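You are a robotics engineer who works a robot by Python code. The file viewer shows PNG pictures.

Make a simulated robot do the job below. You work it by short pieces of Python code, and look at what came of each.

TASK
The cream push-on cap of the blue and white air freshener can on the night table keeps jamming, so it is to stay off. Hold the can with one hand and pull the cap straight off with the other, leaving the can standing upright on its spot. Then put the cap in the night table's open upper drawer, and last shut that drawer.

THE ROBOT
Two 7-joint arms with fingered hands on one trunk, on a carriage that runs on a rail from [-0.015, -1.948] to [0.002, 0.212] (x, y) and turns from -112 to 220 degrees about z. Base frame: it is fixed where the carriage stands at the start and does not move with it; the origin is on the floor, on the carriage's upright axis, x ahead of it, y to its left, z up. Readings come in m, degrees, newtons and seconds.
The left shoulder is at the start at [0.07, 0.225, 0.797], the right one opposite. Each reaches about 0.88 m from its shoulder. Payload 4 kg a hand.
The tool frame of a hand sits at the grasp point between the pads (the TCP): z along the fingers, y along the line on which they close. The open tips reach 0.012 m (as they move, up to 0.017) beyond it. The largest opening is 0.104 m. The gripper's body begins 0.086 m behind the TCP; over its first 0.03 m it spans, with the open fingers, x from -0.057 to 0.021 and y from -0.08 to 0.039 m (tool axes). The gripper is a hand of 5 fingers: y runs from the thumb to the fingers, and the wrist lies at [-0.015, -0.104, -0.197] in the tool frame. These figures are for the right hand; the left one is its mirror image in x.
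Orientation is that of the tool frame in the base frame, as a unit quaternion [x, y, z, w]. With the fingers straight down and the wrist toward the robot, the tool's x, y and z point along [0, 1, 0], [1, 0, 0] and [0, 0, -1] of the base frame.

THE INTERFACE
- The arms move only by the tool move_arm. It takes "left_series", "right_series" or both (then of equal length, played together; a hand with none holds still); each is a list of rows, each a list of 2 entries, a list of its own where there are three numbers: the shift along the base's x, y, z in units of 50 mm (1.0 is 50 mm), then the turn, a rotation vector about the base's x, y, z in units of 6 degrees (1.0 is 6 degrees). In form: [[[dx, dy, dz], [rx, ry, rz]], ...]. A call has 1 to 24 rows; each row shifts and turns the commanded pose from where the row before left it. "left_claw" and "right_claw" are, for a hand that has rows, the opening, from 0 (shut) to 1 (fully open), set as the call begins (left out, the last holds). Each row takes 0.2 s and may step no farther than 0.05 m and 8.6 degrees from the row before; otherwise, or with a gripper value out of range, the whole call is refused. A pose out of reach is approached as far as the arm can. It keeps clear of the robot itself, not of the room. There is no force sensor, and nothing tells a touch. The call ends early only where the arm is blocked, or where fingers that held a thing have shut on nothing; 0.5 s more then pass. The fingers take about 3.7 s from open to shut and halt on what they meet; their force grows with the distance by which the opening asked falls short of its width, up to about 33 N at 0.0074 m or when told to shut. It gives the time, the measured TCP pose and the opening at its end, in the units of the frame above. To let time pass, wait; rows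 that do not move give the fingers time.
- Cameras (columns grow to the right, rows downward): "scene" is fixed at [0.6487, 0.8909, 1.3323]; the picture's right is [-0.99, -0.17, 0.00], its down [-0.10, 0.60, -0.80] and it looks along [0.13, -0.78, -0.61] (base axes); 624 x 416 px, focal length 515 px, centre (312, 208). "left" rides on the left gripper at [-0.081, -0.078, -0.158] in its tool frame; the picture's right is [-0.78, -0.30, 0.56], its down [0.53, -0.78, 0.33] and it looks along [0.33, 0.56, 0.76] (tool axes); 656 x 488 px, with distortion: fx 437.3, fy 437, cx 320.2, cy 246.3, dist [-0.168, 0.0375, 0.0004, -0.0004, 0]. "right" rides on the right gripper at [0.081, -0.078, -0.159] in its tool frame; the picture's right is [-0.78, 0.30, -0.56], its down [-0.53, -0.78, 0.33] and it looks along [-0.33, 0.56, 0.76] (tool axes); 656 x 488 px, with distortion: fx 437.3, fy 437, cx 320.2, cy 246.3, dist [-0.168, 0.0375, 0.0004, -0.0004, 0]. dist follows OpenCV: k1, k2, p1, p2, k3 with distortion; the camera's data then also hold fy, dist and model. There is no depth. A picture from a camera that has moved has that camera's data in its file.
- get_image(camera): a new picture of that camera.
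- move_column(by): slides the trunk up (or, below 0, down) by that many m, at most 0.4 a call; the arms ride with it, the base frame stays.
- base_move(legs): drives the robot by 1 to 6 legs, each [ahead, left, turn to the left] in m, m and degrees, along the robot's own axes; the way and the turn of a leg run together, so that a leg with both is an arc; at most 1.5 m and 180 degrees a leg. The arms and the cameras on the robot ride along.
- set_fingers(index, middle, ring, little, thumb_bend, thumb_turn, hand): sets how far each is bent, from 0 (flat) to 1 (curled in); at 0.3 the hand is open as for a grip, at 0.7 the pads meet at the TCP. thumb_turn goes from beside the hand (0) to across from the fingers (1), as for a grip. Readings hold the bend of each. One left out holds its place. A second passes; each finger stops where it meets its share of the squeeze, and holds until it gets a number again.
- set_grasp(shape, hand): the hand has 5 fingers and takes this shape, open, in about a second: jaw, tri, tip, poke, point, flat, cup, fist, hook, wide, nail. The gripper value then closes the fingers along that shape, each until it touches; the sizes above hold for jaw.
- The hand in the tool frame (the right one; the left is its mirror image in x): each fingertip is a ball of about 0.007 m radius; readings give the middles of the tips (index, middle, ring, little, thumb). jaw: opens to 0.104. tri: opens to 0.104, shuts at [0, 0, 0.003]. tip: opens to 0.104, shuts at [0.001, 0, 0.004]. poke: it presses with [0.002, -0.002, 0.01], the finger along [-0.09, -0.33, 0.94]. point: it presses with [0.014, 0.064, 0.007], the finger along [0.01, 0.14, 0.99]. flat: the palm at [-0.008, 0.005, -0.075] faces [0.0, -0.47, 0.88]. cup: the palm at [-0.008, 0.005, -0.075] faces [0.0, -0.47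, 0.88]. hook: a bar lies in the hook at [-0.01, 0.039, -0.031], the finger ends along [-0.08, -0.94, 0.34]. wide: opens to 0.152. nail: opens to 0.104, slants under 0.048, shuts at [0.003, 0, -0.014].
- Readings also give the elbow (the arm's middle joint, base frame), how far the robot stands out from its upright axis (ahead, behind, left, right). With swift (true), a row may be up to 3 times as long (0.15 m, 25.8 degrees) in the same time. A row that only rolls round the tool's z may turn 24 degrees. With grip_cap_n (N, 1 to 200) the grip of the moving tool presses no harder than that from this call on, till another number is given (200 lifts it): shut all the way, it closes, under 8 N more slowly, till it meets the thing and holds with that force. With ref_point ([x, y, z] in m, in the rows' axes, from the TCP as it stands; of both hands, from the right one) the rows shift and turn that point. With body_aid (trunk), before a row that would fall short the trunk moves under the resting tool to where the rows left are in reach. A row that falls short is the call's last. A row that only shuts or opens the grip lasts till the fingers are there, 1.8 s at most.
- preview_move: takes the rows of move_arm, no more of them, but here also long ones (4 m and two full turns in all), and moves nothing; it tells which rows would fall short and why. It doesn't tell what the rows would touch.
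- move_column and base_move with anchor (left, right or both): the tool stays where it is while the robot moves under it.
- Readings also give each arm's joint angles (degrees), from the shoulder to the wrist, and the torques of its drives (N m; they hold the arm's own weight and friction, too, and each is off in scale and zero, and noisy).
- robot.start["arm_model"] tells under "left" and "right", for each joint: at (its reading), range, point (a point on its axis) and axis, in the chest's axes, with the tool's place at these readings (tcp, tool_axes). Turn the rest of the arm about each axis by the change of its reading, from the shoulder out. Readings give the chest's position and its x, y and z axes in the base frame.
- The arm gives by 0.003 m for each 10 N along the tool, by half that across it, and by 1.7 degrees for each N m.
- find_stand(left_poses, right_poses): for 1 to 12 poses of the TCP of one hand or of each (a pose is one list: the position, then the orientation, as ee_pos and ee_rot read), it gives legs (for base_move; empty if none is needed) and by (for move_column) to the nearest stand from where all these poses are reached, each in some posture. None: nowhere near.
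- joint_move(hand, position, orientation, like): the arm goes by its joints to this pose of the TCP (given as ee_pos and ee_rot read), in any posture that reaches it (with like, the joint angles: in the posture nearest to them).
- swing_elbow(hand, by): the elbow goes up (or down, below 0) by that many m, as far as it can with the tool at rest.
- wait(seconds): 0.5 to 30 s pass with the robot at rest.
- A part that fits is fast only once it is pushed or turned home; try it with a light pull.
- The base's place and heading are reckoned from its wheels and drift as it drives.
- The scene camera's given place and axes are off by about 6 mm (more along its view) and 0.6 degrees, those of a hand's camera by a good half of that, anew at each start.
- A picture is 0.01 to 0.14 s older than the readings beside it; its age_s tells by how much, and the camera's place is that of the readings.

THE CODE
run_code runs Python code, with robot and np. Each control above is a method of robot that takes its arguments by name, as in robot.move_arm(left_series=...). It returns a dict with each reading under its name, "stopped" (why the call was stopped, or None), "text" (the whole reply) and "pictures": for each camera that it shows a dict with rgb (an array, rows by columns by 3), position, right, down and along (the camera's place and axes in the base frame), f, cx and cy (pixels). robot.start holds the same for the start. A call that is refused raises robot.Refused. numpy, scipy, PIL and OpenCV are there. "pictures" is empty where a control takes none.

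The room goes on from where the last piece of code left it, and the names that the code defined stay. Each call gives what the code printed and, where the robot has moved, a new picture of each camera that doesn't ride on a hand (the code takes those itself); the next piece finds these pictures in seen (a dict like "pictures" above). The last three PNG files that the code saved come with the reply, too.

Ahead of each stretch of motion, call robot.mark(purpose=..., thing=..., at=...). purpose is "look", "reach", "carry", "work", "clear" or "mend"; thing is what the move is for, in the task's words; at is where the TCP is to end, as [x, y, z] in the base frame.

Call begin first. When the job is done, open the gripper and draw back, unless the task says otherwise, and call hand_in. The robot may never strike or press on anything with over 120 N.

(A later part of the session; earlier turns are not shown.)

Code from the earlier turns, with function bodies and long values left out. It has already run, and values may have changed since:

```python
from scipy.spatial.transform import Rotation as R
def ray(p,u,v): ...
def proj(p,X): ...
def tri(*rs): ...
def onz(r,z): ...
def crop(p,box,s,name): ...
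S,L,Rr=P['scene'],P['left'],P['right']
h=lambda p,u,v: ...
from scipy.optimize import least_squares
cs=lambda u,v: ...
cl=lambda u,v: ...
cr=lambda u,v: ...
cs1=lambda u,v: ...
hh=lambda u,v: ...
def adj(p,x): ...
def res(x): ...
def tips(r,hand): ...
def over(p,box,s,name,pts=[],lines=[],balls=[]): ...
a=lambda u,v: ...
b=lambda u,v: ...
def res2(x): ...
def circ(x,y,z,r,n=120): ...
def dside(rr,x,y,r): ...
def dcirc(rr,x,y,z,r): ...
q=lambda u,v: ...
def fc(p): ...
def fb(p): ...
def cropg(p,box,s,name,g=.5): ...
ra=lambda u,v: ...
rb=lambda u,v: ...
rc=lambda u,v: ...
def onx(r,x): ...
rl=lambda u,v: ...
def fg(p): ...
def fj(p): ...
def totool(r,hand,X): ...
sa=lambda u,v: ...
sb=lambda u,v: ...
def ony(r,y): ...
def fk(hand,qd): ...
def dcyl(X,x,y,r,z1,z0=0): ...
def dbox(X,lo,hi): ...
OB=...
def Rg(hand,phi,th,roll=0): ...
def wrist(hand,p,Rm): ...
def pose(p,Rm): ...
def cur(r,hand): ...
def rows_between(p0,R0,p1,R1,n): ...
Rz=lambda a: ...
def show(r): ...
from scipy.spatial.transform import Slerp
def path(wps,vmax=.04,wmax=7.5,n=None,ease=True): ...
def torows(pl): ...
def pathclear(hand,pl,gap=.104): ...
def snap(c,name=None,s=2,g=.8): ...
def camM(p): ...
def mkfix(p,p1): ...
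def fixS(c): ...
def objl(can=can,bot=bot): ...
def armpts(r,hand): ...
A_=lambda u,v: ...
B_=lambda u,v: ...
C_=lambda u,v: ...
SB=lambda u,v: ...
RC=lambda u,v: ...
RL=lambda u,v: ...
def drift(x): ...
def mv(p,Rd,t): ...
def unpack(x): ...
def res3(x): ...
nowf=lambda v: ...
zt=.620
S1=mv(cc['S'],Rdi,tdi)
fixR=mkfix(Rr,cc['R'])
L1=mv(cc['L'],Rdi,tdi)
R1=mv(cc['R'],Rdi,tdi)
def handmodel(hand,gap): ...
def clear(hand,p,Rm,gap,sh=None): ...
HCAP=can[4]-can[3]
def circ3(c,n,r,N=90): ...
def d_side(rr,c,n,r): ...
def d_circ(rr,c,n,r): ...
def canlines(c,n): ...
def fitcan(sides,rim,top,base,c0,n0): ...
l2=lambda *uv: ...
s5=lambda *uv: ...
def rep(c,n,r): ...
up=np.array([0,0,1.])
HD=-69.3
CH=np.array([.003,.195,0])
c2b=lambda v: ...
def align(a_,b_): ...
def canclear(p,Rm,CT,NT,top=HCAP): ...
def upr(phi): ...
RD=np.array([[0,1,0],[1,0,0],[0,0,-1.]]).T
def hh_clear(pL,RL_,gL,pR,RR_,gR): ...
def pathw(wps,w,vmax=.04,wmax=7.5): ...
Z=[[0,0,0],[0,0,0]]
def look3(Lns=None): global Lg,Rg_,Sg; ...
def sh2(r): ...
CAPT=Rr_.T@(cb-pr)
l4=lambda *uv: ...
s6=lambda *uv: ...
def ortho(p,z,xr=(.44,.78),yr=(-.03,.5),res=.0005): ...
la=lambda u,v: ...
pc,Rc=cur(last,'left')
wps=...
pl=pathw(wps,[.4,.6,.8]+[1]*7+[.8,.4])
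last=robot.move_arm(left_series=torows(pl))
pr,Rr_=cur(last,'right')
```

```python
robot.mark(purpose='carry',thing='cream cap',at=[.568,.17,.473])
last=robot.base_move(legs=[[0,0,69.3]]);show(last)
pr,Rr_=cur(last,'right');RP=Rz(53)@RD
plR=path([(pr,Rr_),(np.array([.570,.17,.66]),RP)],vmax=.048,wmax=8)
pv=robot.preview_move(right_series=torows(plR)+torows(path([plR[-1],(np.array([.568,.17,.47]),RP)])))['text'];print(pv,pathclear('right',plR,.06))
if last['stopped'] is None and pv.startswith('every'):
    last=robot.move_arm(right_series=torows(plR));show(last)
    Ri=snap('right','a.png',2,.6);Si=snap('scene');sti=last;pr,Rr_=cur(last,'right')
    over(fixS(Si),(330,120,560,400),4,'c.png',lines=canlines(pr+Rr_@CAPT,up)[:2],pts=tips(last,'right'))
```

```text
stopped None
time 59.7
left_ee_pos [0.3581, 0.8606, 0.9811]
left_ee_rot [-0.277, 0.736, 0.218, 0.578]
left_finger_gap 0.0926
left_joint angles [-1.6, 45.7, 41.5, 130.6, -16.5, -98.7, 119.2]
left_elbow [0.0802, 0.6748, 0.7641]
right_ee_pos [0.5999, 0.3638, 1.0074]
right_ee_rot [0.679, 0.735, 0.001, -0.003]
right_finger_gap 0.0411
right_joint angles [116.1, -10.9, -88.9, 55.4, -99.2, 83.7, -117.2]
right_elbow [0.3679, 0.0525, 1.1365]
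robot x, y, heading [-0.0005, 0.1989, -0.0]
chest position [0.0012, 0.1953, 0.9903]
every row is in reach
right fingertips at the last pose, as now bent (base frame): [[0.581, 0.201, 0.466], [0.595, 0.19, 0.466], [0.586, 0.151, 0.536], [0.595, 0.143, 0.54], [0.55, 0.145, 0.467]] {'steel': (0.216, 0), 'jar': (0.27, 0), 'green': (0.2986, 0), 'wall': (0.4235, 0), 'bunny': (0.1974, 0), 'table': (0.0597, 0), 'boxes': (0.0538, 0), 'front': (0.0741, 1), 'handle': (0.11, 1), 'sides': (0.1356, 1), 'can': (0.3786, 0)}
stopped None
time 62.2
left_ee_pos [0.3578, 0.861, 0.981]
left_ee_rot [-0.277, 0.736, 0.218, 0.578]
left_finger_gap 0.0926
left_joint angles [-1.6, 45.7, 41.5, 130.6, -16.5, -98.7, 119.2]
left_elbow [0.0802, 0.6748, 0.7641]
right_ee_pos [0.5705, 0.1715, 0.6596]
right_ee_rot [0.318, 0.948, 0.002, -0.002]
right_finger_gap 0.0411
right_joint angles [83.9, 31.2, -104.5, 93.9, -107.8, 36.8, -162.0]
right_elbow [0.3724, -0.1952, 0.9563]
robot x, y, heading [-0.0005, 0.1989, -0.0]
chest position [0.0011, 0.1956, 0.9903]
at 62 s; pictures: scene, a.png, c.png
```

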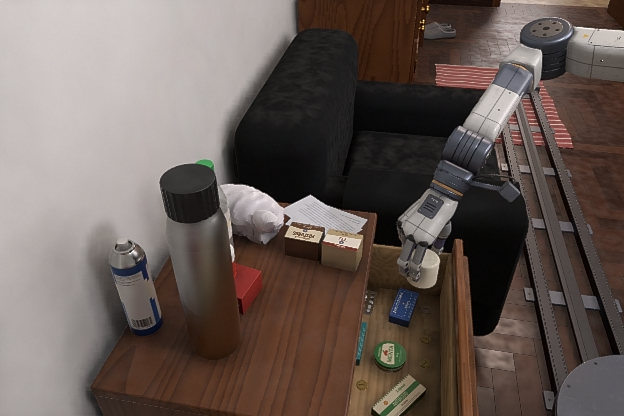

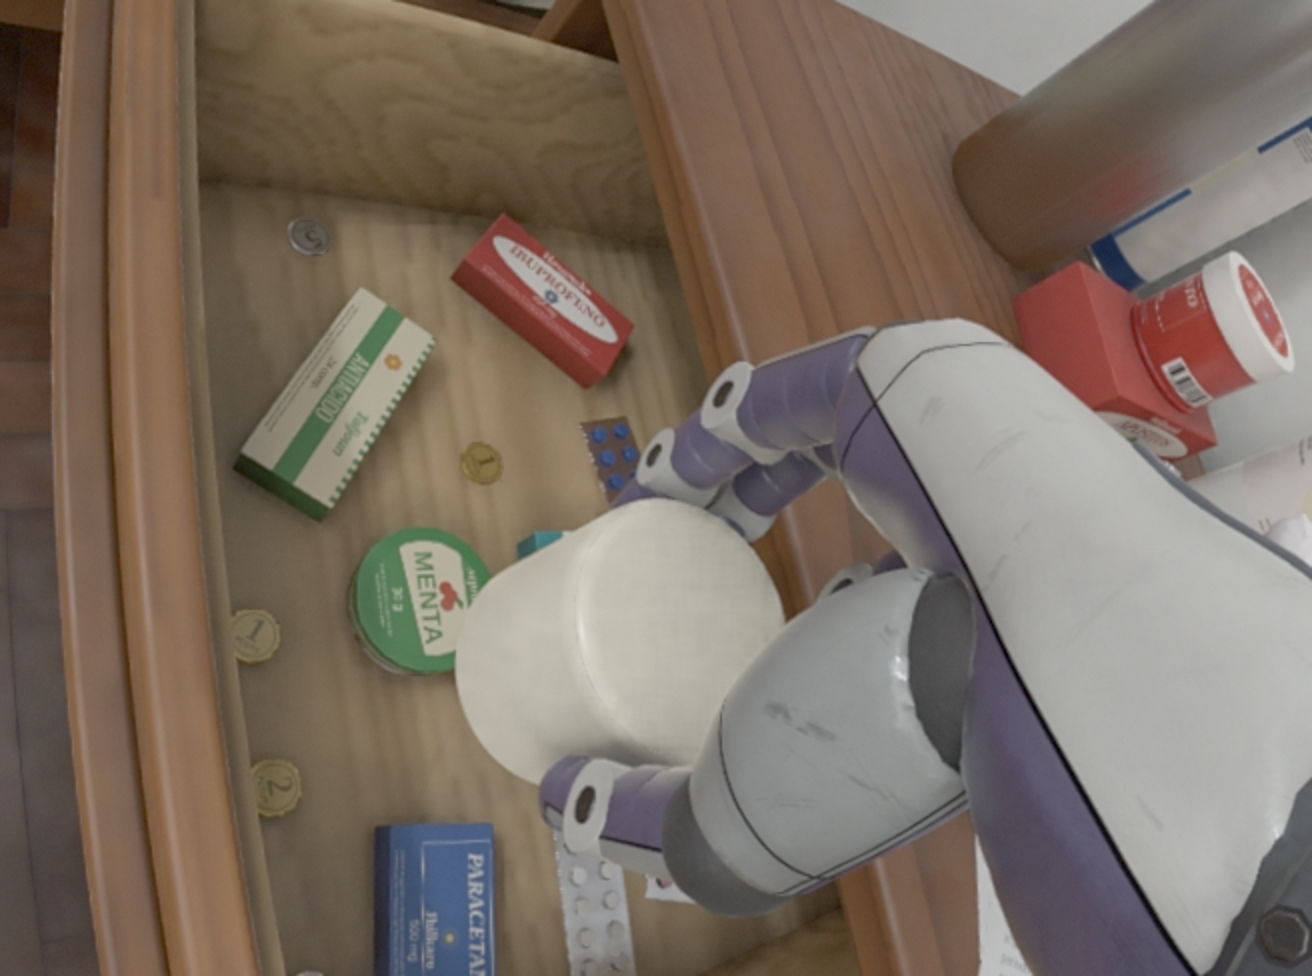

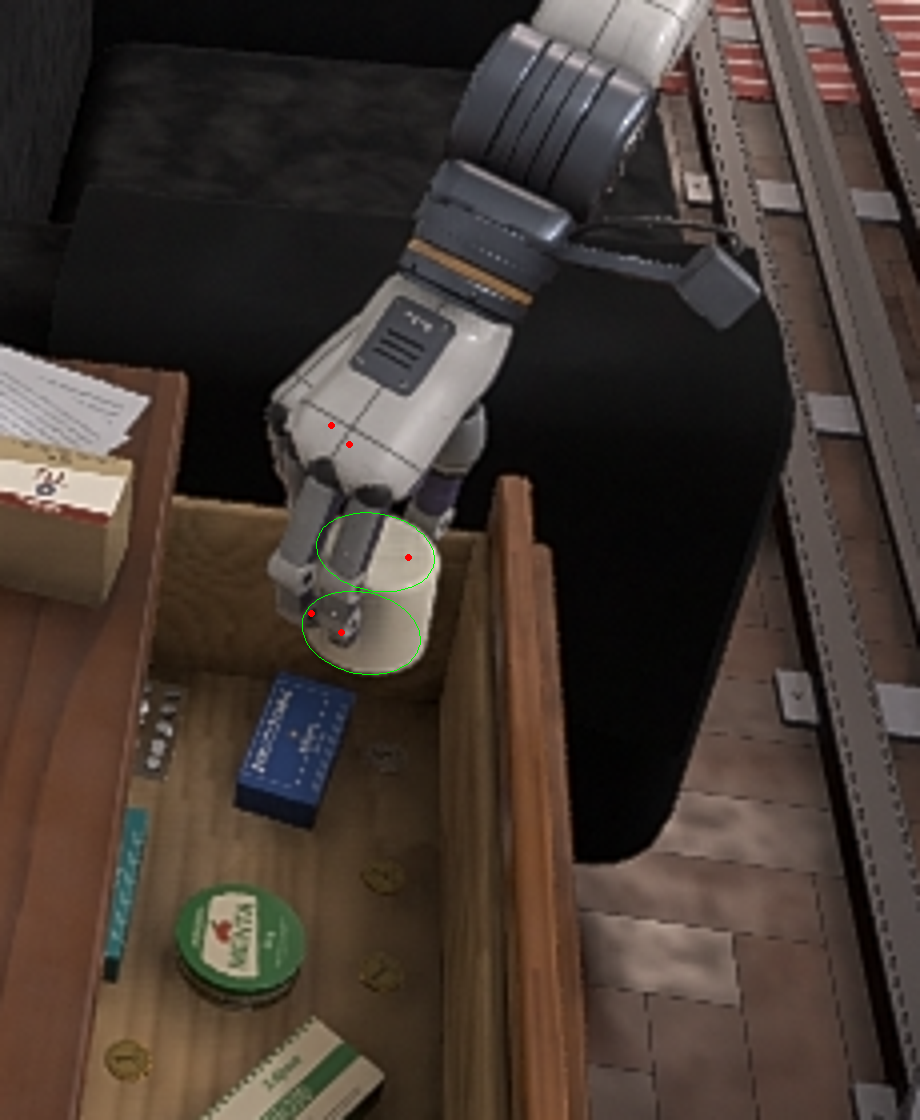

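```python
FR=fixR(Ri);r2=lambda u,v:ray(FR,*hh(u,v))
for n_,uv,suv in[('coin1',(481,463),(460,1025)),('coinA',(255,636),(776,918)),('coinB',(275,787),(778,797)),('anti',(393,362),(578,1112)),('cherry',(450,596),(577,863)),('para',(450,938),(667,617))]:
    print(n_,tri(r2(*uv),ray(S1,*cs(*suv))),onz(r2(*uv),.441))
print('coin1 3cams',tri(r2(481,463),ray(S1,*cs(460,1025)),ray(L1,*cl(685,1119))))
print('para',onz(r2(390,825),.462),onz(r2(492,823),.462),onz(r2(376,828),.44))
M=np.array([onz(r2(*uv),.46) for uv in[(356,600),(420,528),(420,673),(375,650),(470,545)]]);m=least_squares(lambda x:np.hypot(M[:,0]-x[0],M[:,1]-x[1])-x[2],[.6,.22,.03]).x;print('menta',m)
print('panel in',onz(r2(222,700),.59),'out',onz(r2(150,700),.59),'handle',onz(r2(68,700),.555),'table',onz(r2(690,220),.62))
over(FR,(80,220,330,470),4,'a.png',lines=[circ(.573,.168,.44,.0277)]+canlines(pr+Rr_@CAPT,up)[:2])
```

```text
coin1 (array([0.658 , 0.2945, 0.439 ]), [0.0004, 0.0004]) [0.6574 0.2936 0.441 ]
coinA (array([0.5372, 0.2211, 0.4387]), [0.0014, 0.0014]) [0.5381 0.2203 0.441 ]
coinB (array([0.5365, 0.159 , 0.4388]), [0.0011, 0.0011]) [0.5371 0.1587 0.441 ]
anti (array([0.6107, 0.3381, 0.4607]), [0.0004, 0.0004]) [0.6195 0.3482 0.441 ]
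cherry (array([0.619 , 0.2248, 0.4595]), [0.0007, 0.0007]) [0.628  0.2281 0.441 ]
para (array([0.5886, 0.0864, 0.4622]), [0.0006, 0.0006]) [0.5969 0.0819 0.441 ]
coin1 3cams (array([0.6582, 0.2948, 0.4392]), [0.0005, 0.0006, 0.0006])
para [0.5742 0.135  0.462 ] [0.6173 0.1257 0.462 ] [0.5752 0.1339 0.44  ]
menta [0.6097 0.2238 0.033 ]
panel in [0.4972 0.1799 0.59  ] out [0.4809 0.1823 0.59  ] handle [0.4637 0.1892 0.555 ] table [0.6627 0.3186 0.62  ]
at 62 s; pictures: a.png
```

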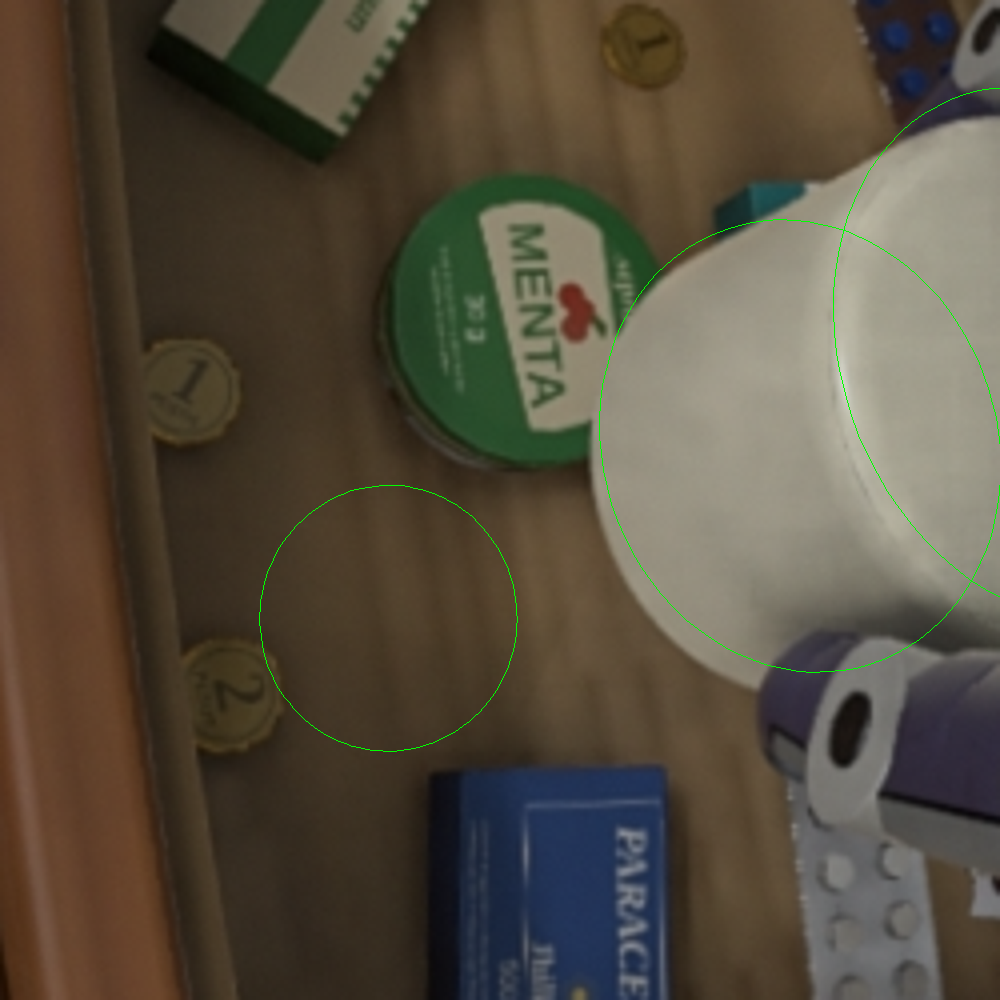

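```python
r4=lambda u,v:ray(FR,80+u/4-.5,220+v/4-.5)
rimr=[r4(*uv) for uv in[(625,315),(590,440),(625,570),(720,672)]];topr=[r2(*uv) for uv in[(660,500),(720,518),(765,562),(783,615)]]+[r4(842,350),r4(880,500)]
f=lambda x:[dcirc(r_,x[0],x[1],x[2],.0276) for r_ in rimr]+[dcirc(r_,x[0],x[1],x[2]+HCAP-.0007,.0262) for r_ in topr]+[(x[2]-(pr[2]-.0305))*.2]
s_=least_squares(f,[.57,.17,.63]);print(s_.x,s_.fun,pr)
tgt=pr+np.r_[np.array([.576,.1675])-s_.x[:2],0];tgt[2]=.472;print(tgt)
plR=pathw([(pr,Rr_),(np.r_[tgt[:2],.56],Rr_),(tgt,Rr_)],[.7,1,1,1,.8,.55,.35,.2])
pv=robot.preview_move(right_series=torows(plR))['text'];print(pv,{k:v for k,v in pathclear('right',plR,.066).items() if v[0]<.05})
if pv.startswith('every') and np.linalg.norm(tgt[:2]-[.576,.1675])<.005:
    last=robot.move_arm(right_series=torows(plR));sh2(last);print(last['right_joint angles'])
    Ri=snap('right','a.png',2,.6);Si=snap('scene');cropg(Si,(350,200,530,400),6,'c.png',.7)
```

```text
[0.5694 0.1704 0.6286] [ 0.001   0.0006  0.      0.0004 -0.0003 -0.0004  0.0003 -0.0007 -0.0015
 -0.0009 -0.0001] [0.5705 0.1715 0.6596]
[0.5771 0.1686 0.472 ]
every row is in reach
right fingertips at the last pose, as now bent (base frame): [[0.589, 0.198, 0.468], [0.604, 0.187, 0.468], [0.595, 0.149, 0.538], [0.604, 0.141, 0.542], [0.559, 0.142, 0.469]] {'table': (0.0246, 0), 'boxes': (0.0427, 0), 'front': (0.0253, 3)}
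None 64.1
left [0.3579, 0.8609, 0.9812] [-0.277, 0.736, 0.218, 0.578] 0.0926 [[-0.0089, 0.0831, -0.0114], [0.0112, 0.0622, 0.0029], [0.0281, 0.0639, -0.0019], [0.045, 0.0631, -0.0233], [-0.0038, -0.0257, 0.0037]] [6.23, 13.79, 5.33, 3.98, -0.69, 1.28, -0.07] [0.0801, 0.6759, 0.7621]
right [0.5787, 0.1664, 0.4721] [0.318, 0.948, 0.002, -0.002] 0.041 [[0.0092, 0.0316, 0.004], [-0.0066, 0.0324, 0.004], [-0.0249, -0.0042, -0.0666], [-0.0369, -0.0054, -0.0697], [0.0006, -0.0298, 0.0033]] [16.2, -0.27, 4.81, 0.4, 0.0, -0.94, 0.28] [0.3696, -0.1267, 0.8632]
[68.5, 19.9, -114.9, 69.0, -107.6, 16.7, -169.6]
at 64 s; pictures: scene, a.png, c.png
```

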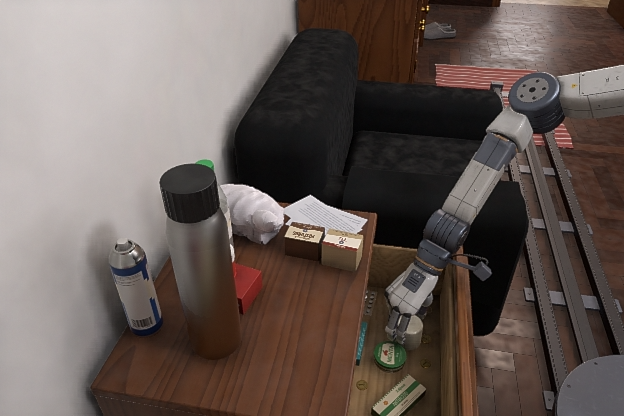

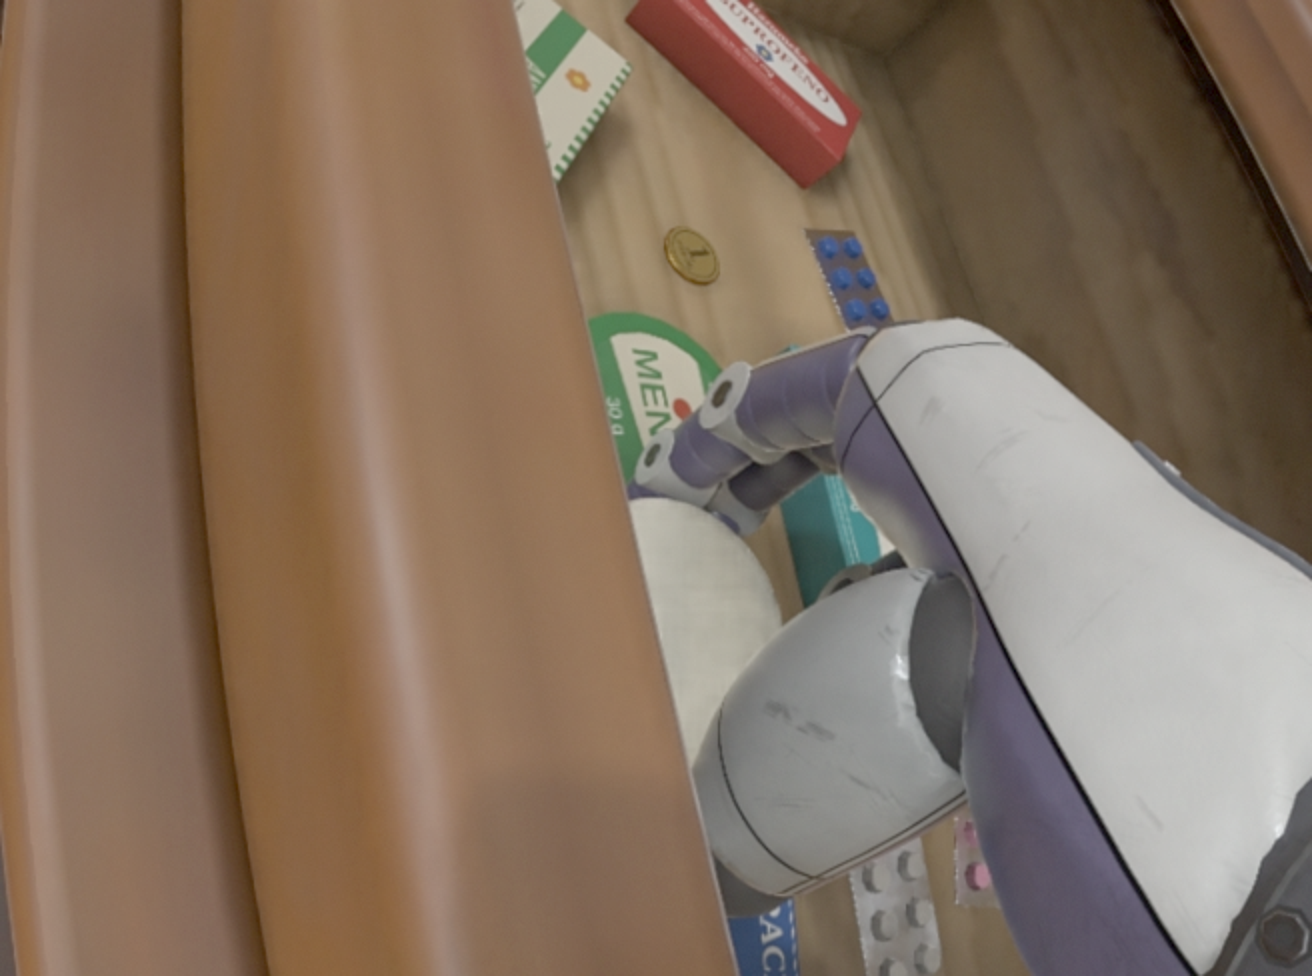

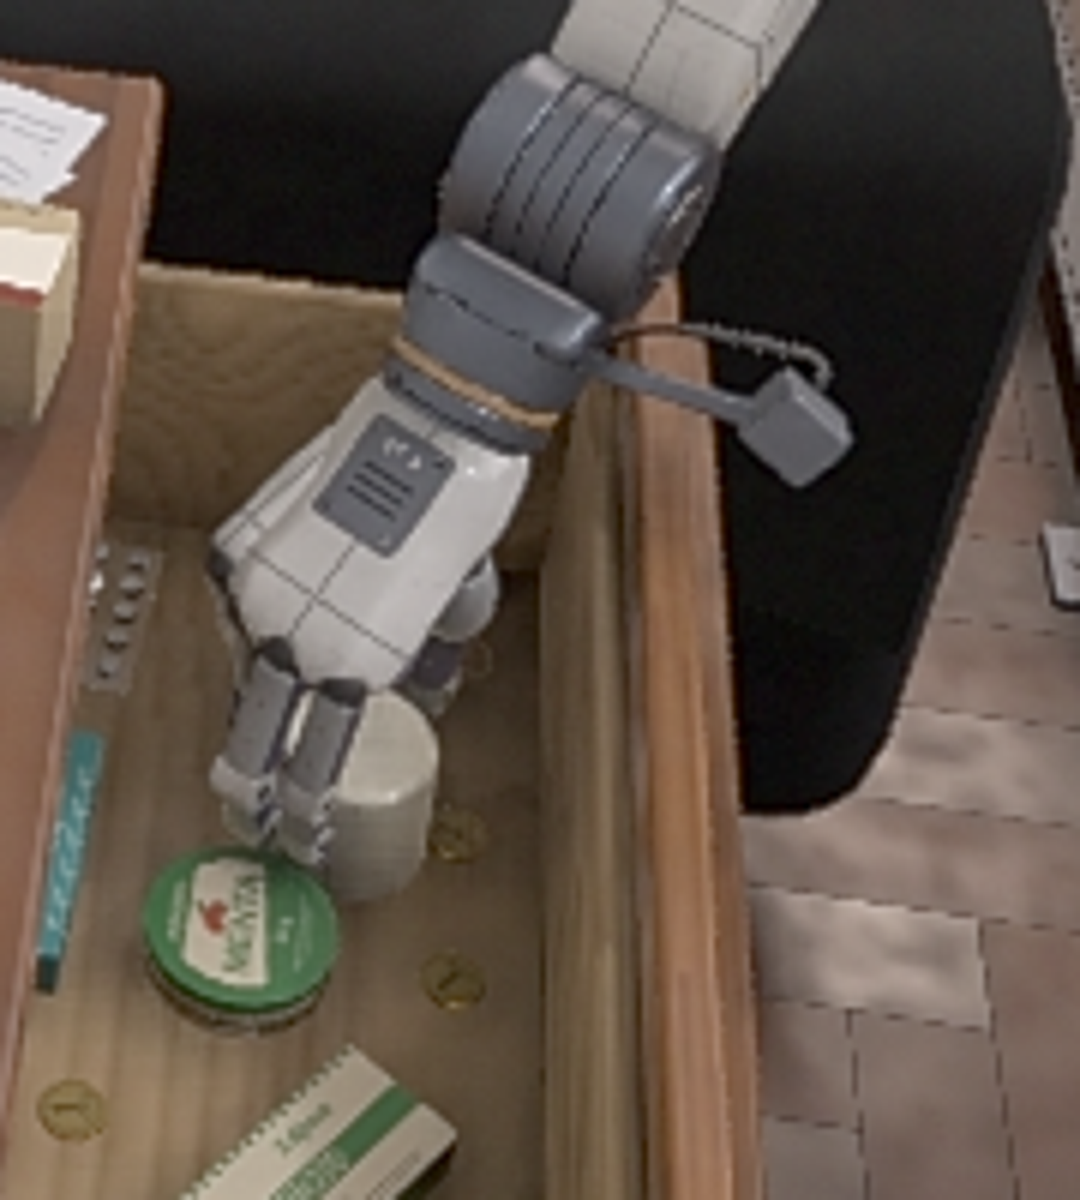

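```python
robot.mark(purpose='clear',thing='cream cap',at=[.577,.168,.63])
last=robot.move_arm(right_series=[Z],right_claw=0.64);sh2(last)
Si=snap('scene');cropg(Si,(350,200,530,400),6,'c.png',.7)
def vplane(p,uv1,uv2):
    return [ray(p,*uv) for uv in(uv1,uv2)]
for nm,uvs in[('post outer',[(800,505),(1170,785)]),('post inner',[(870,450),(1110,640)])]:
    for uv in uvs:
        r_=ray(L1,290+uv[0]/8-.5,190+uv[1]/8-.5);print(nm,[ony(r_,y) for y in(.462,.48)])
cropg(Rr,(70,250,180,370),9,'a.png',.45)
for uv in[(640,858),(520,950),(385,1075),(578,822),(500,915),(462,968),(478,940)]:
    r_=ray(R1,*cr(*uv));print(uv,[onx(r_,x) for x in(.66,.68,.70)])
```

```text
None 65.4
left [0.3578, 0.8609, 0.9811] [-0.277, 0.736, 0.218, 0.578] 0.0926 [[-0.0089, 0.0831, -0.0114], [0.0112, 0.0622, 0.0029], [0.0281, 0.0639, -0.0019], [0.045, 0.0631, -0.0233], [-0.0038, -0.0257, 0.0037]] [6.76, 13.99, 5.19, 3.92, -0.71, 1.28, -0.07] [0.0829, 0.6725, 0.7631]
right [0.5786, 0.1666, 0.4724] [0.318, 0.948, 0.002, -0.002] 0.0664 [[0.0087, 0.041, 0.0039], [-0.0091, 0.0402, 0.0036], [-0.0261, -0.0063, -0.058], [-0.0364, -0.0088, -0.0641], [0.0006, -0.0415, 0.0023]] [16.55, -0.09, 4.74, 0.39, 0.08, -0.89, 0.19] [0.3696, -0.1267, 0.8632]
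post outer [array([0.6034, 0.462 , 0.7117]), array([0.6441, 0.48  , 0.6408])]
post outer [array([0.6012, 0.462 , 0.5677]), array([0.6415, 0.48  , 0.4718])]
post inner [array([0.6359, 0.462 , 0.6577]), array([0.6822, 0.48  , 0.5774])]
post inner [array([0.6364, 0.462 , 0.5542]), array([0.6828, 0.48  , 0.4559])]
(640, 858) [array([ 0.66  , -0.022 ,  0.6209]), array([ 0.68  , -0.0277,  0.5637]), array([ 0.7   , -0.0335,  0.5065])]
(520, 950) [array([ 0.66  , -0.0162,  0.4676]), array([ 0.68  , -0.0213,  0.3929]), array([ 0.7   , -0.0264,  0.3182])]
(385, 1075) [array([ 0.66  , -0.012 ,  0.1088]), array([ 0.68  , -0.0166, -0.0067]), array([ 0.7   , -0.0212, -0.1222])]
(578, 822) [array([ 0.66  , -0.0014,  0.6203]), array([ 0.68  , -0.0048,  0.563 ]), array([ 0.7   , -0.0082,  0.5058])]
(500, 915) [array([ 0.66  , -0.0022,  0.4946]), array([ 0.68  , -0.0058,  0.4231]), array([ 0.7   , -0.0093,  0.3515])]
(462, 968) [array([ 0.66  , -0.0047,  0.4011]), array([ 0.68  , -0.0085,  0.3188]), array([ 0.7   , -0.0123,  0.2366])]
(478, 940) [array([ 0.66  , -0.0022,  0.4505]), array([ 0.68  , -0.0057,  0.3739]), array([ 0.7   , -0.0092,  0.2973])]
at 65 s; pictures: scene, c.png, a.png
```

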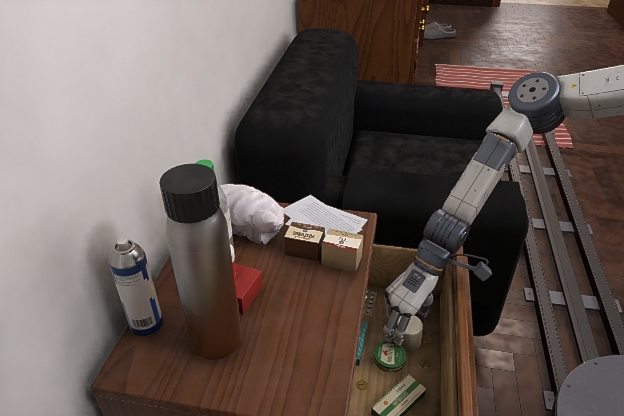

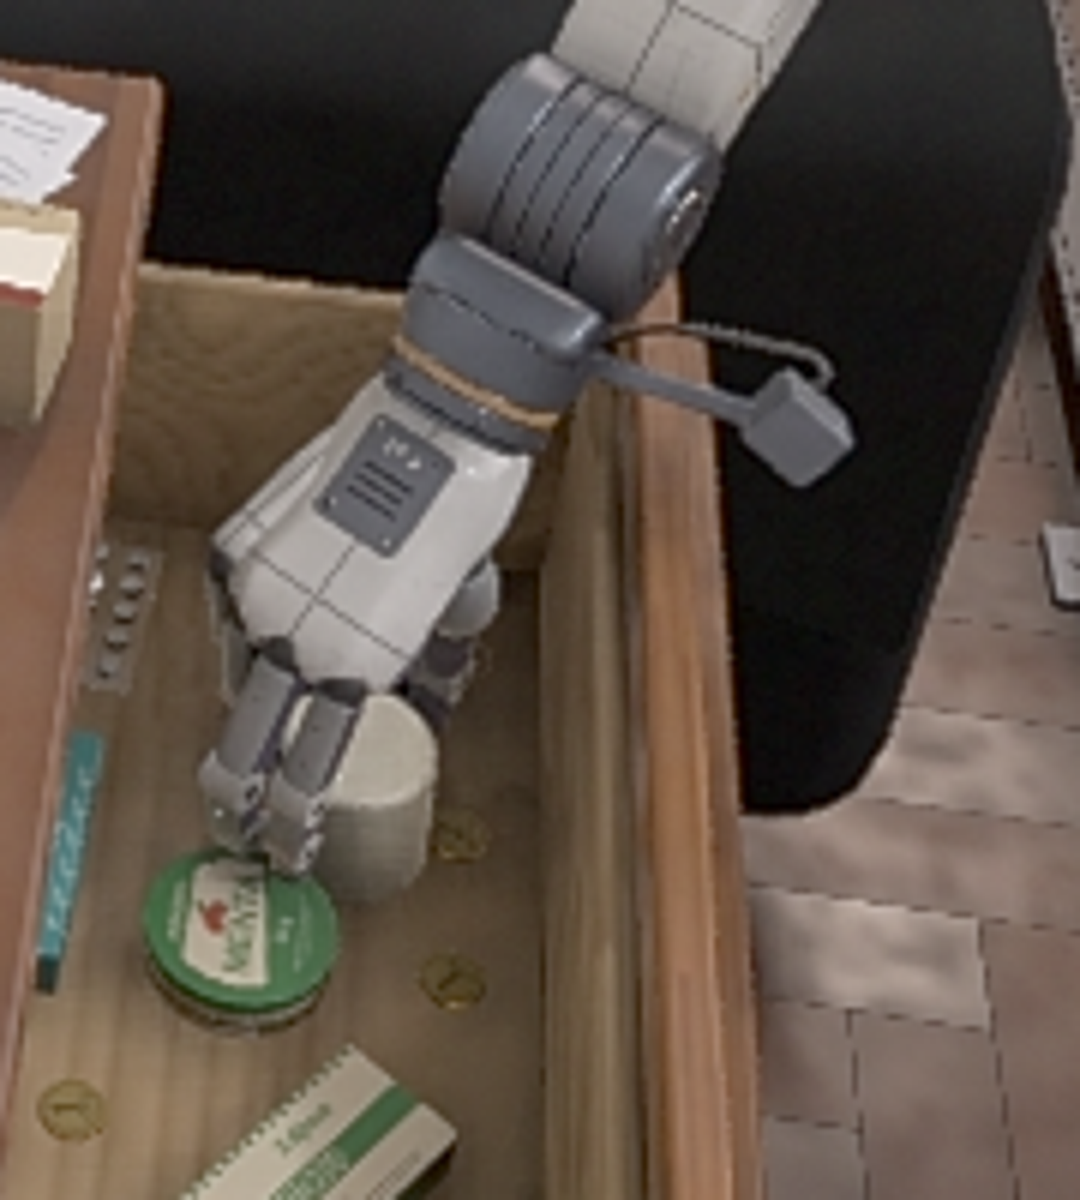

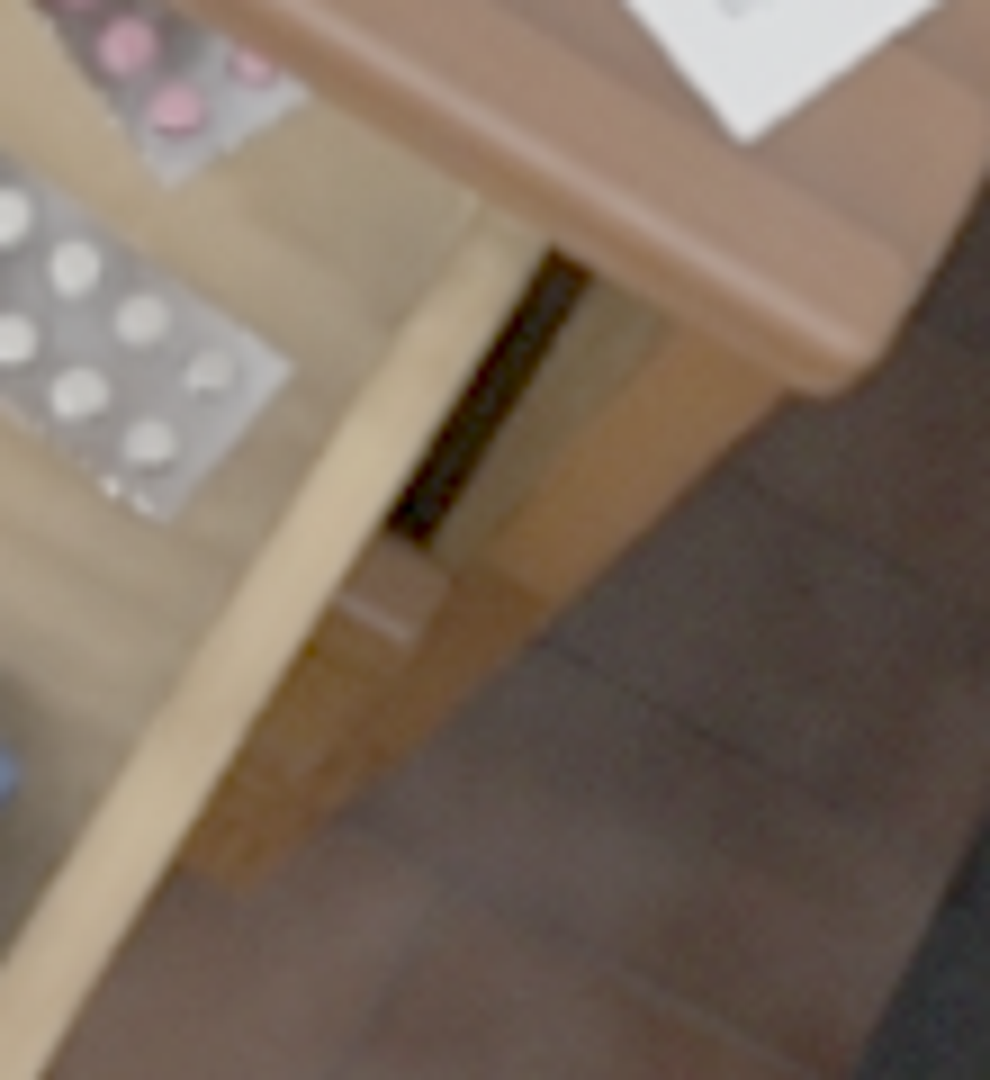

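```python
pr,Rr_=cur(last,'right')
Ry=lambda a_:R.from_euler('y',a_,degrees=True).as_matrix()
RPU=Ry(-40)@RD;PS=np.array([.418,.205,.517])
p1=pr+[-.002,0,.10]
pl1=pathw([(pr,Rr_),(p1,Rr_)],[.5,1,1])
wps=[(p1,Rr_),(np.array([.555,.172,.635]),Rz(46)@Ry(-3)@RD),(np.array([.48,.185,.645]),Rz(28)@Ry(-17)@RD),(np.array([.422,.198,.61]),Rz(12)@Ry(-31)@RD),(PS,RPU)]
pl2=pathw(wps,[.8]+[1]*10+[.5])
print({k:v for k,v in pathclear('right',pl1+pl2[:6],.066).items() if v[0]<.05},{k:v for k,v in pathclear('right',pl2[6:],.02).items() if v[0]<.05})
pl3=path([(PS,RPU),(PS+[.21,0,0],RPU)])
pv=robot.preview_move(right_series=torows(pl1)+torows(pl2)+torows(pl3))['text'];print(pv,max(np.linalg.norm(r_[1]) for r_ in torows(pl2))*6)
if pv.startswith('every') and min(v[0] for v in pathclear('right',pl2[6:],.02).values())>.012 and min(v[0] for v in pathclear('right',pl1+pl2[:6],.066).values())>.015:
    last=robot.move_arm(right_series=torows(pl1))
    if last['stopped'] is None:
        robot.mark(purpose='reach',thing='upper drawer',at=PS.tolist())
        last=robot.move_arm(right_series=torows(pl2),right_claw=0.0)
    sh2(last)
    Rj=snap('right','a.png',2,.55);Sj=snap('scene');stj=last;cropg(Sj,(350,200,600,416),5,'c.png',.7)
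```

```text
{'table': (0.0232, 0), 'boxes': (0.0432, 0), 'front': (0.0268, 3)} {'front': (0.0293, 0), 'handle': (0.0151, 0)}
right hand would fall short: row 8, 9, 10, 11, 12, 13, 14, 15 (row 8: joint 5 at its end (1 is at the shoulder); short by 0.008 m and 2.0 degrees; another posture of the arm reaches the last pose; with body_aid the robot looks for a place from which the rows are in reach)
right fingertips at the last pose, as now bent (base frame): [[0.661, 0.214, 0.54], [0.66, 0.196, 0.539], [0.585, 0.18, 0.557], [0.579, 0.169, 0.559], [0.596, 0.205, 0.487]] 6.644445243374292
at 65 s; pictures: scene
```

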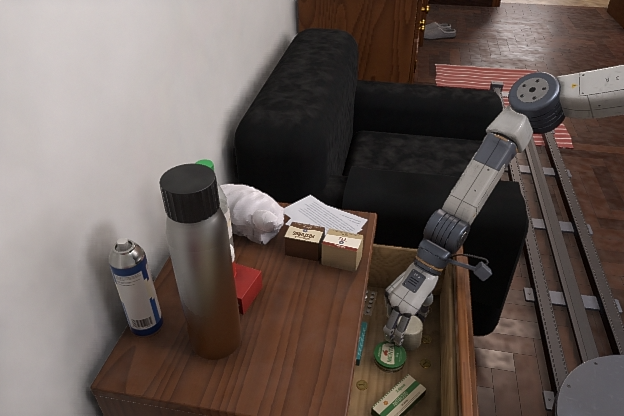

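```python
def mkpush(pit,yaw,PS):
    RPU=Rz(yaw)@Ry(-pit)@RD;sl=Slerp([0,1],R.from_matrix([Rr_,RPU]))
    wps=[(p1,Rr_),(np.array([.555,.172,.635]),sl(.12).as_matrix()),(np.array([.47,(.17+PS[1])/2,.645]),sl(.45).as_matrix()),(np.array([PS[0]+.004,PS[1]-.005,.605]),sl(.75).as_matrix()),(PS,RPU)]
    return RPU,pathw(wps,[.8]+[1]*9+[.5]),path([(PS,RPU),(PS+[.21,0,0],RPU)])
for pit in(0,10,20,30):
  for yaw in(-10,0,15):
    for y in(.21,):
        RPU,pl2,pl3=mkpush(pit,yaw,np.array([.38+pit*.001,y,.517]))
        print(pit,yaw,y,robot.preview_move(right_series=torows(pl1)+torows(pl2)+torows(pl3))['text'].split('\n')[0][:150])
```

```text
0 -10 0.21 every row is in reach
0 0 0.21 every row is in reach
0 15 0.21 every row is in reach
10 -10 0.21 every row is in reach
10 0 0.21 every row is in reach
10 15 0.21 right hand would fall short: row 11, 12, 14 (row 11: joint 5 at its end (1 is at the shoulder); short by 0.028 m and 4.0 degrees; another posture of t
20 -10 0.21 every row is in reach
20 0 0.21 every row is in reach
20 15 0.21 right hand would fall short: row 9, 10, 11, 12, 13, 14 (row 9: joint 5 at its end (1 is at the shoulder); short by 0.012 m and 2.0 degrees; another po
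30 -10 0.21 right hand would fall short: row 8, 9, 10, 11, 12, 13, 14 (row 8: joint 5 at its end (1 is at the shoulder); short by 0.016 m and 4.0 degrees; another
30 0 0.21 right hand would fall short: row 8, 9, 10, 11, 12, 13, 14 (row 8: joint 5 at its end (1 is at the shoulder); short by 0.013 m and 3.0 degrees; another
30 15 0.21 right hand would fall short: row 9, 10, 11, 12, 13, 14 (row 9: joint 5 at its end (1 is at the shoulder); short by 0.029 m and 6.0 degrees; another po
at 65 s; pictures: scene
```

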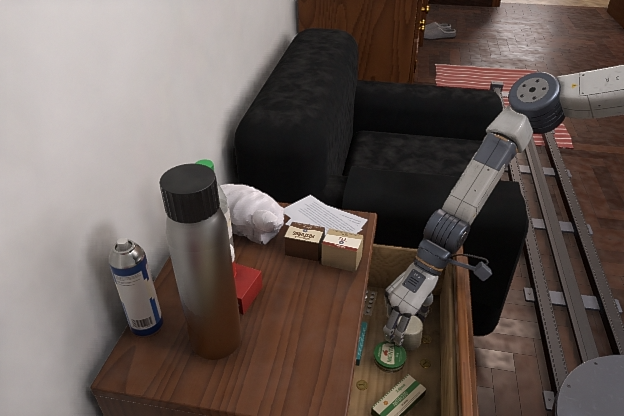

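```python
PS=np.array([.378,.225,.514]);RPU=Ry(-12)@RD;sl=Slerp([0,1],R.from_matrix([Rr_,RPU]))
wps=[(pr,Rr_),(p1,Rr_),(np.array([.55,.174,.64]),sl(.12).as_matrix()),(np.array([.455,.195,.65]),sl(.5).as_matrix()),(np.array([.381,.217,.61]),sl(.8).as_matrix()),(PS,RPU)]
pl2=pathw(wps,[.5]+[1]*11+[.5],.045,8)
pcx=pathclear('right',path(wps,n=80),.066);print({k:v for k,v in pcx.items() if v[0]<.05},max(np.linalg.norm(r_[0]) for r_ in torows(pl2)),max(np.linalg.norm(r_[1]) for r_ in torows(pl2))*6)
pv=robot.preview_move(right_series=torows(pl2)+torows(path([(PS,RPU),(PS+[.22,0,0],RPU)])))['text'];print(pv)
if pv.startswith('every') and min(v[0] for v in pcx.values())>.015:
    robot.mark(purpose='reach',thing='upper drawer',at=PS.tolist())
    last=robot.move_arm(right_series=torows(pl2));sh2(last)
    Rj=snap('right','a.png',2,.55);Sj=snap('scene');stj=last;cropg(Sj,(350,200,600,416),5,'c.png',.7)
```

```text
{'table': (0.0232, 0), 'boxes': (0.0423, 0), 'front': (0.0268, 3), 'handle': (0.0255, 0)} 0.8079522006059453 7.181894098116022
every row is in reach
right fingertips at the last pose, as now bent (base frame): [[0.638, 0.234, 0.518], [0.637, 0.216, 0.518], [0.579, 0.201, 0.569], [0.575, 0.19, 0.573], [0.557, 0.225, 0.502]]
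None 68.5
left [0.3579, 0.8609, 0.9809] [-0.277, 0.736, 0.218, 0.578] 0.0926 [[-0.0089, 0.0831, -0.0114], [0.0112, 0.0622, 0.0029], [0.0281, 0.0639, -0.0019], [0.045, 0.0631, -0.0233], [-0.0038, -0.0257, 0.0037]] [7.18, 14.67, 5.48, 4.12, -0.63, 1.23, -0.1] [0.0829, 0.6725, 0.7631]
right [0.3777, 0.2253, 0.5129] [0.703, 0.704, 0.073, 0.076] 0.0656 [[0.0087, 0.041, 0.0039], [-0.0091, 0.0402, 0.0036], [-0.0253, -0.0076, -0.0568], [-0.0365, -0.0092, -0.0623], [-0.0005, -0.0408, 0.0027]] [11.58, -1.53, 3.75, 2.04, -0.49, 0.4, 0.27] [0.3866, -0.0069, 0.864]
at 69 s; pictures: scene, a.png, c.png
```

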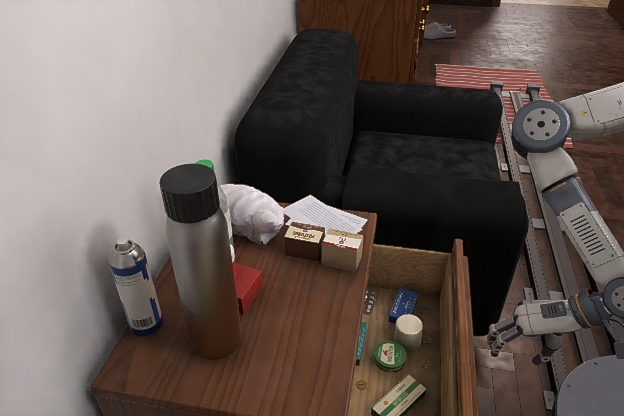

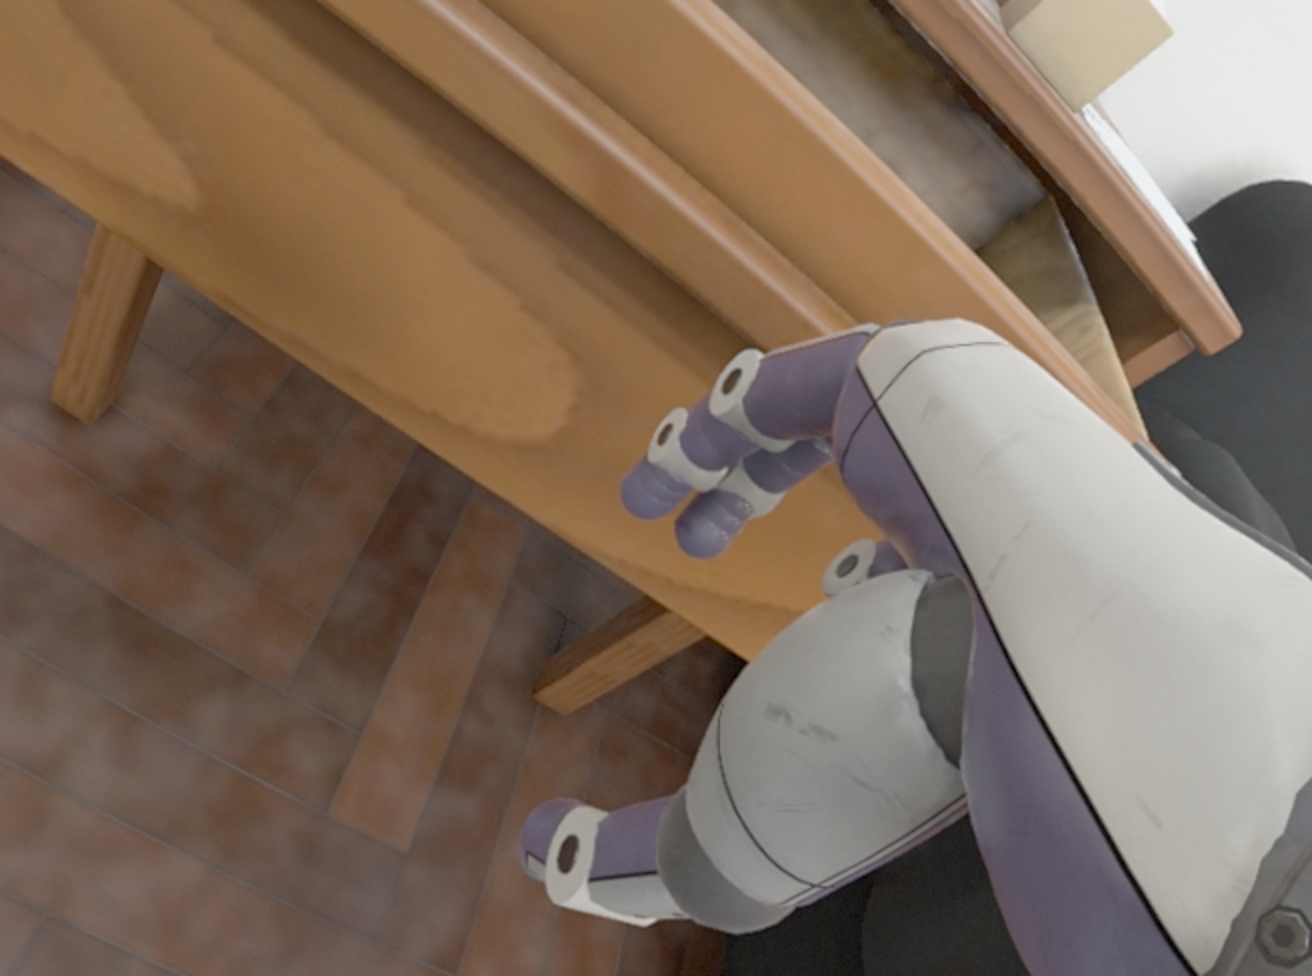

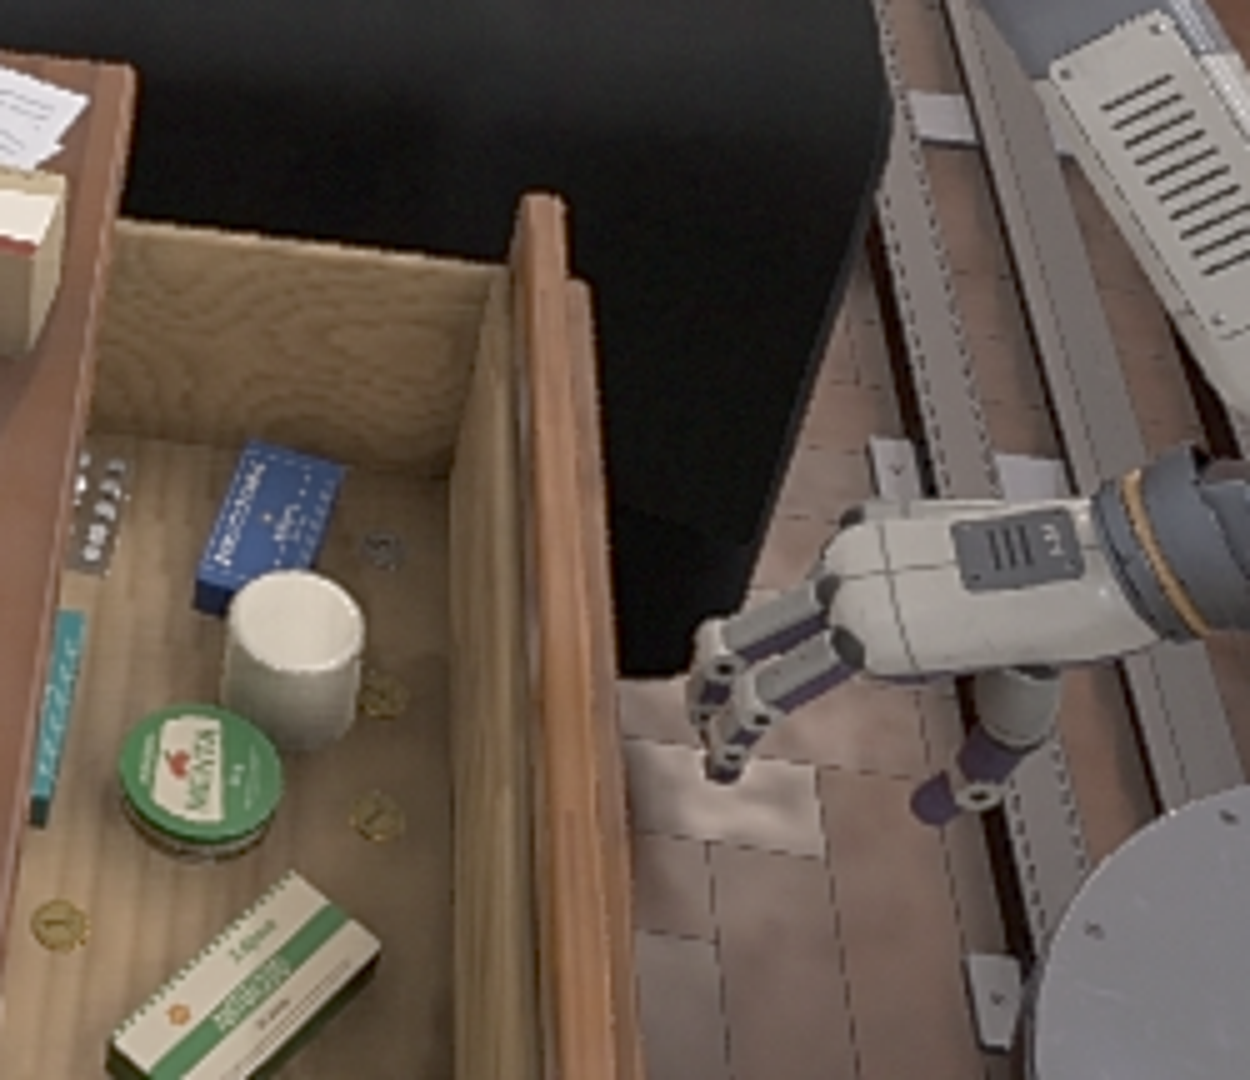

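```python
FR=fixR(Rj)
print('rail',[onx(r2(*uv),.463) for uv in[(600,140),(560,168)]],'panel',[onx(r2(*uv),.48) for uv in[(850,165),(400,432)]])
print('post',ony(r2(1180,332),-.005),ony(r2(1122,362),-.005),ony(r2(1196,349),-.023),'feet',onz(r2(533,697),0),onz(r2(563,715),0),onz(r2(53,402),0),onz(r2(90,423),0))
pr,Rr_=cur(last,'right')
robot.mark(purpose='work',thing='upper drawer',at=[.606,.225,.513])
stp_=[.012,.010,.008,.008,.012]+[.016]*8+[.012,.008,.005];print(sum(stp_))
last=robot.move_arm(right_series=[[[s/.05,0,0],[0,0,0]] for s in stp_]);sh2(last)
Rj=snap('right','a.png',2,.55);Sj=snap('scene');cropg(Sj,(320,200,500,416),6,'c.png',.7)
```

```text
rail [array([0.463 , 0.2901, 0.5577]), array([0.463 , 0.2931, 0.5455])] panel [array([0.48  , 0.2393, 0.5876]), array([0.48  , 0.28  , 0.4191])]
post [ 0.671  -0.005   0.5945] [ 0.676  -0.005   0.5609] [ 0.6745 -0.023   0.595 ] feet [0.6791 0.0142 0.    ] [ 0.678  -0.0203  0.    ] [0.6828 0.4878 0.    ] [0.685  0.4552 0.    ]
0.203
None 72.1
left [0.3576, 0.8608, 0.9813] [-0.277, 0.736, 0.218, 0.578] 0.0926 [[-0.0089, 0.0831, -0.0114], [0.0112, 0.0622, 0.0029], [0.0281, 0.0639, -0.0019], [0.045, 0.0631, -0.0233], [-0.0038, -0.0257, 0.0037]] [6.38, 14.08, 5.51, 4.35, -0.7, 1.24, -0.06] [0.0812, 0.6726, 0.7608]
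right [0.5787, 0.2258, 0.5127] [0.703, 0.704, 0.072, 0.075] 0.0657 [[0.0087, 0.041, 0.0039], [-0.0095, 0.0409, 0.0035], [-0.0253, -0.0076, -0.0568], [-0.0365, -0.0092, -0.0623], [-0.0005, -0.0408, 0.0027]] [18.81, -1.29, 5.08, -1.8, -1.2, 0.35, 0.21] [0.3983, -0.03, 0.8934]
at 72 s; pictures: scene, a.png, c.png
```

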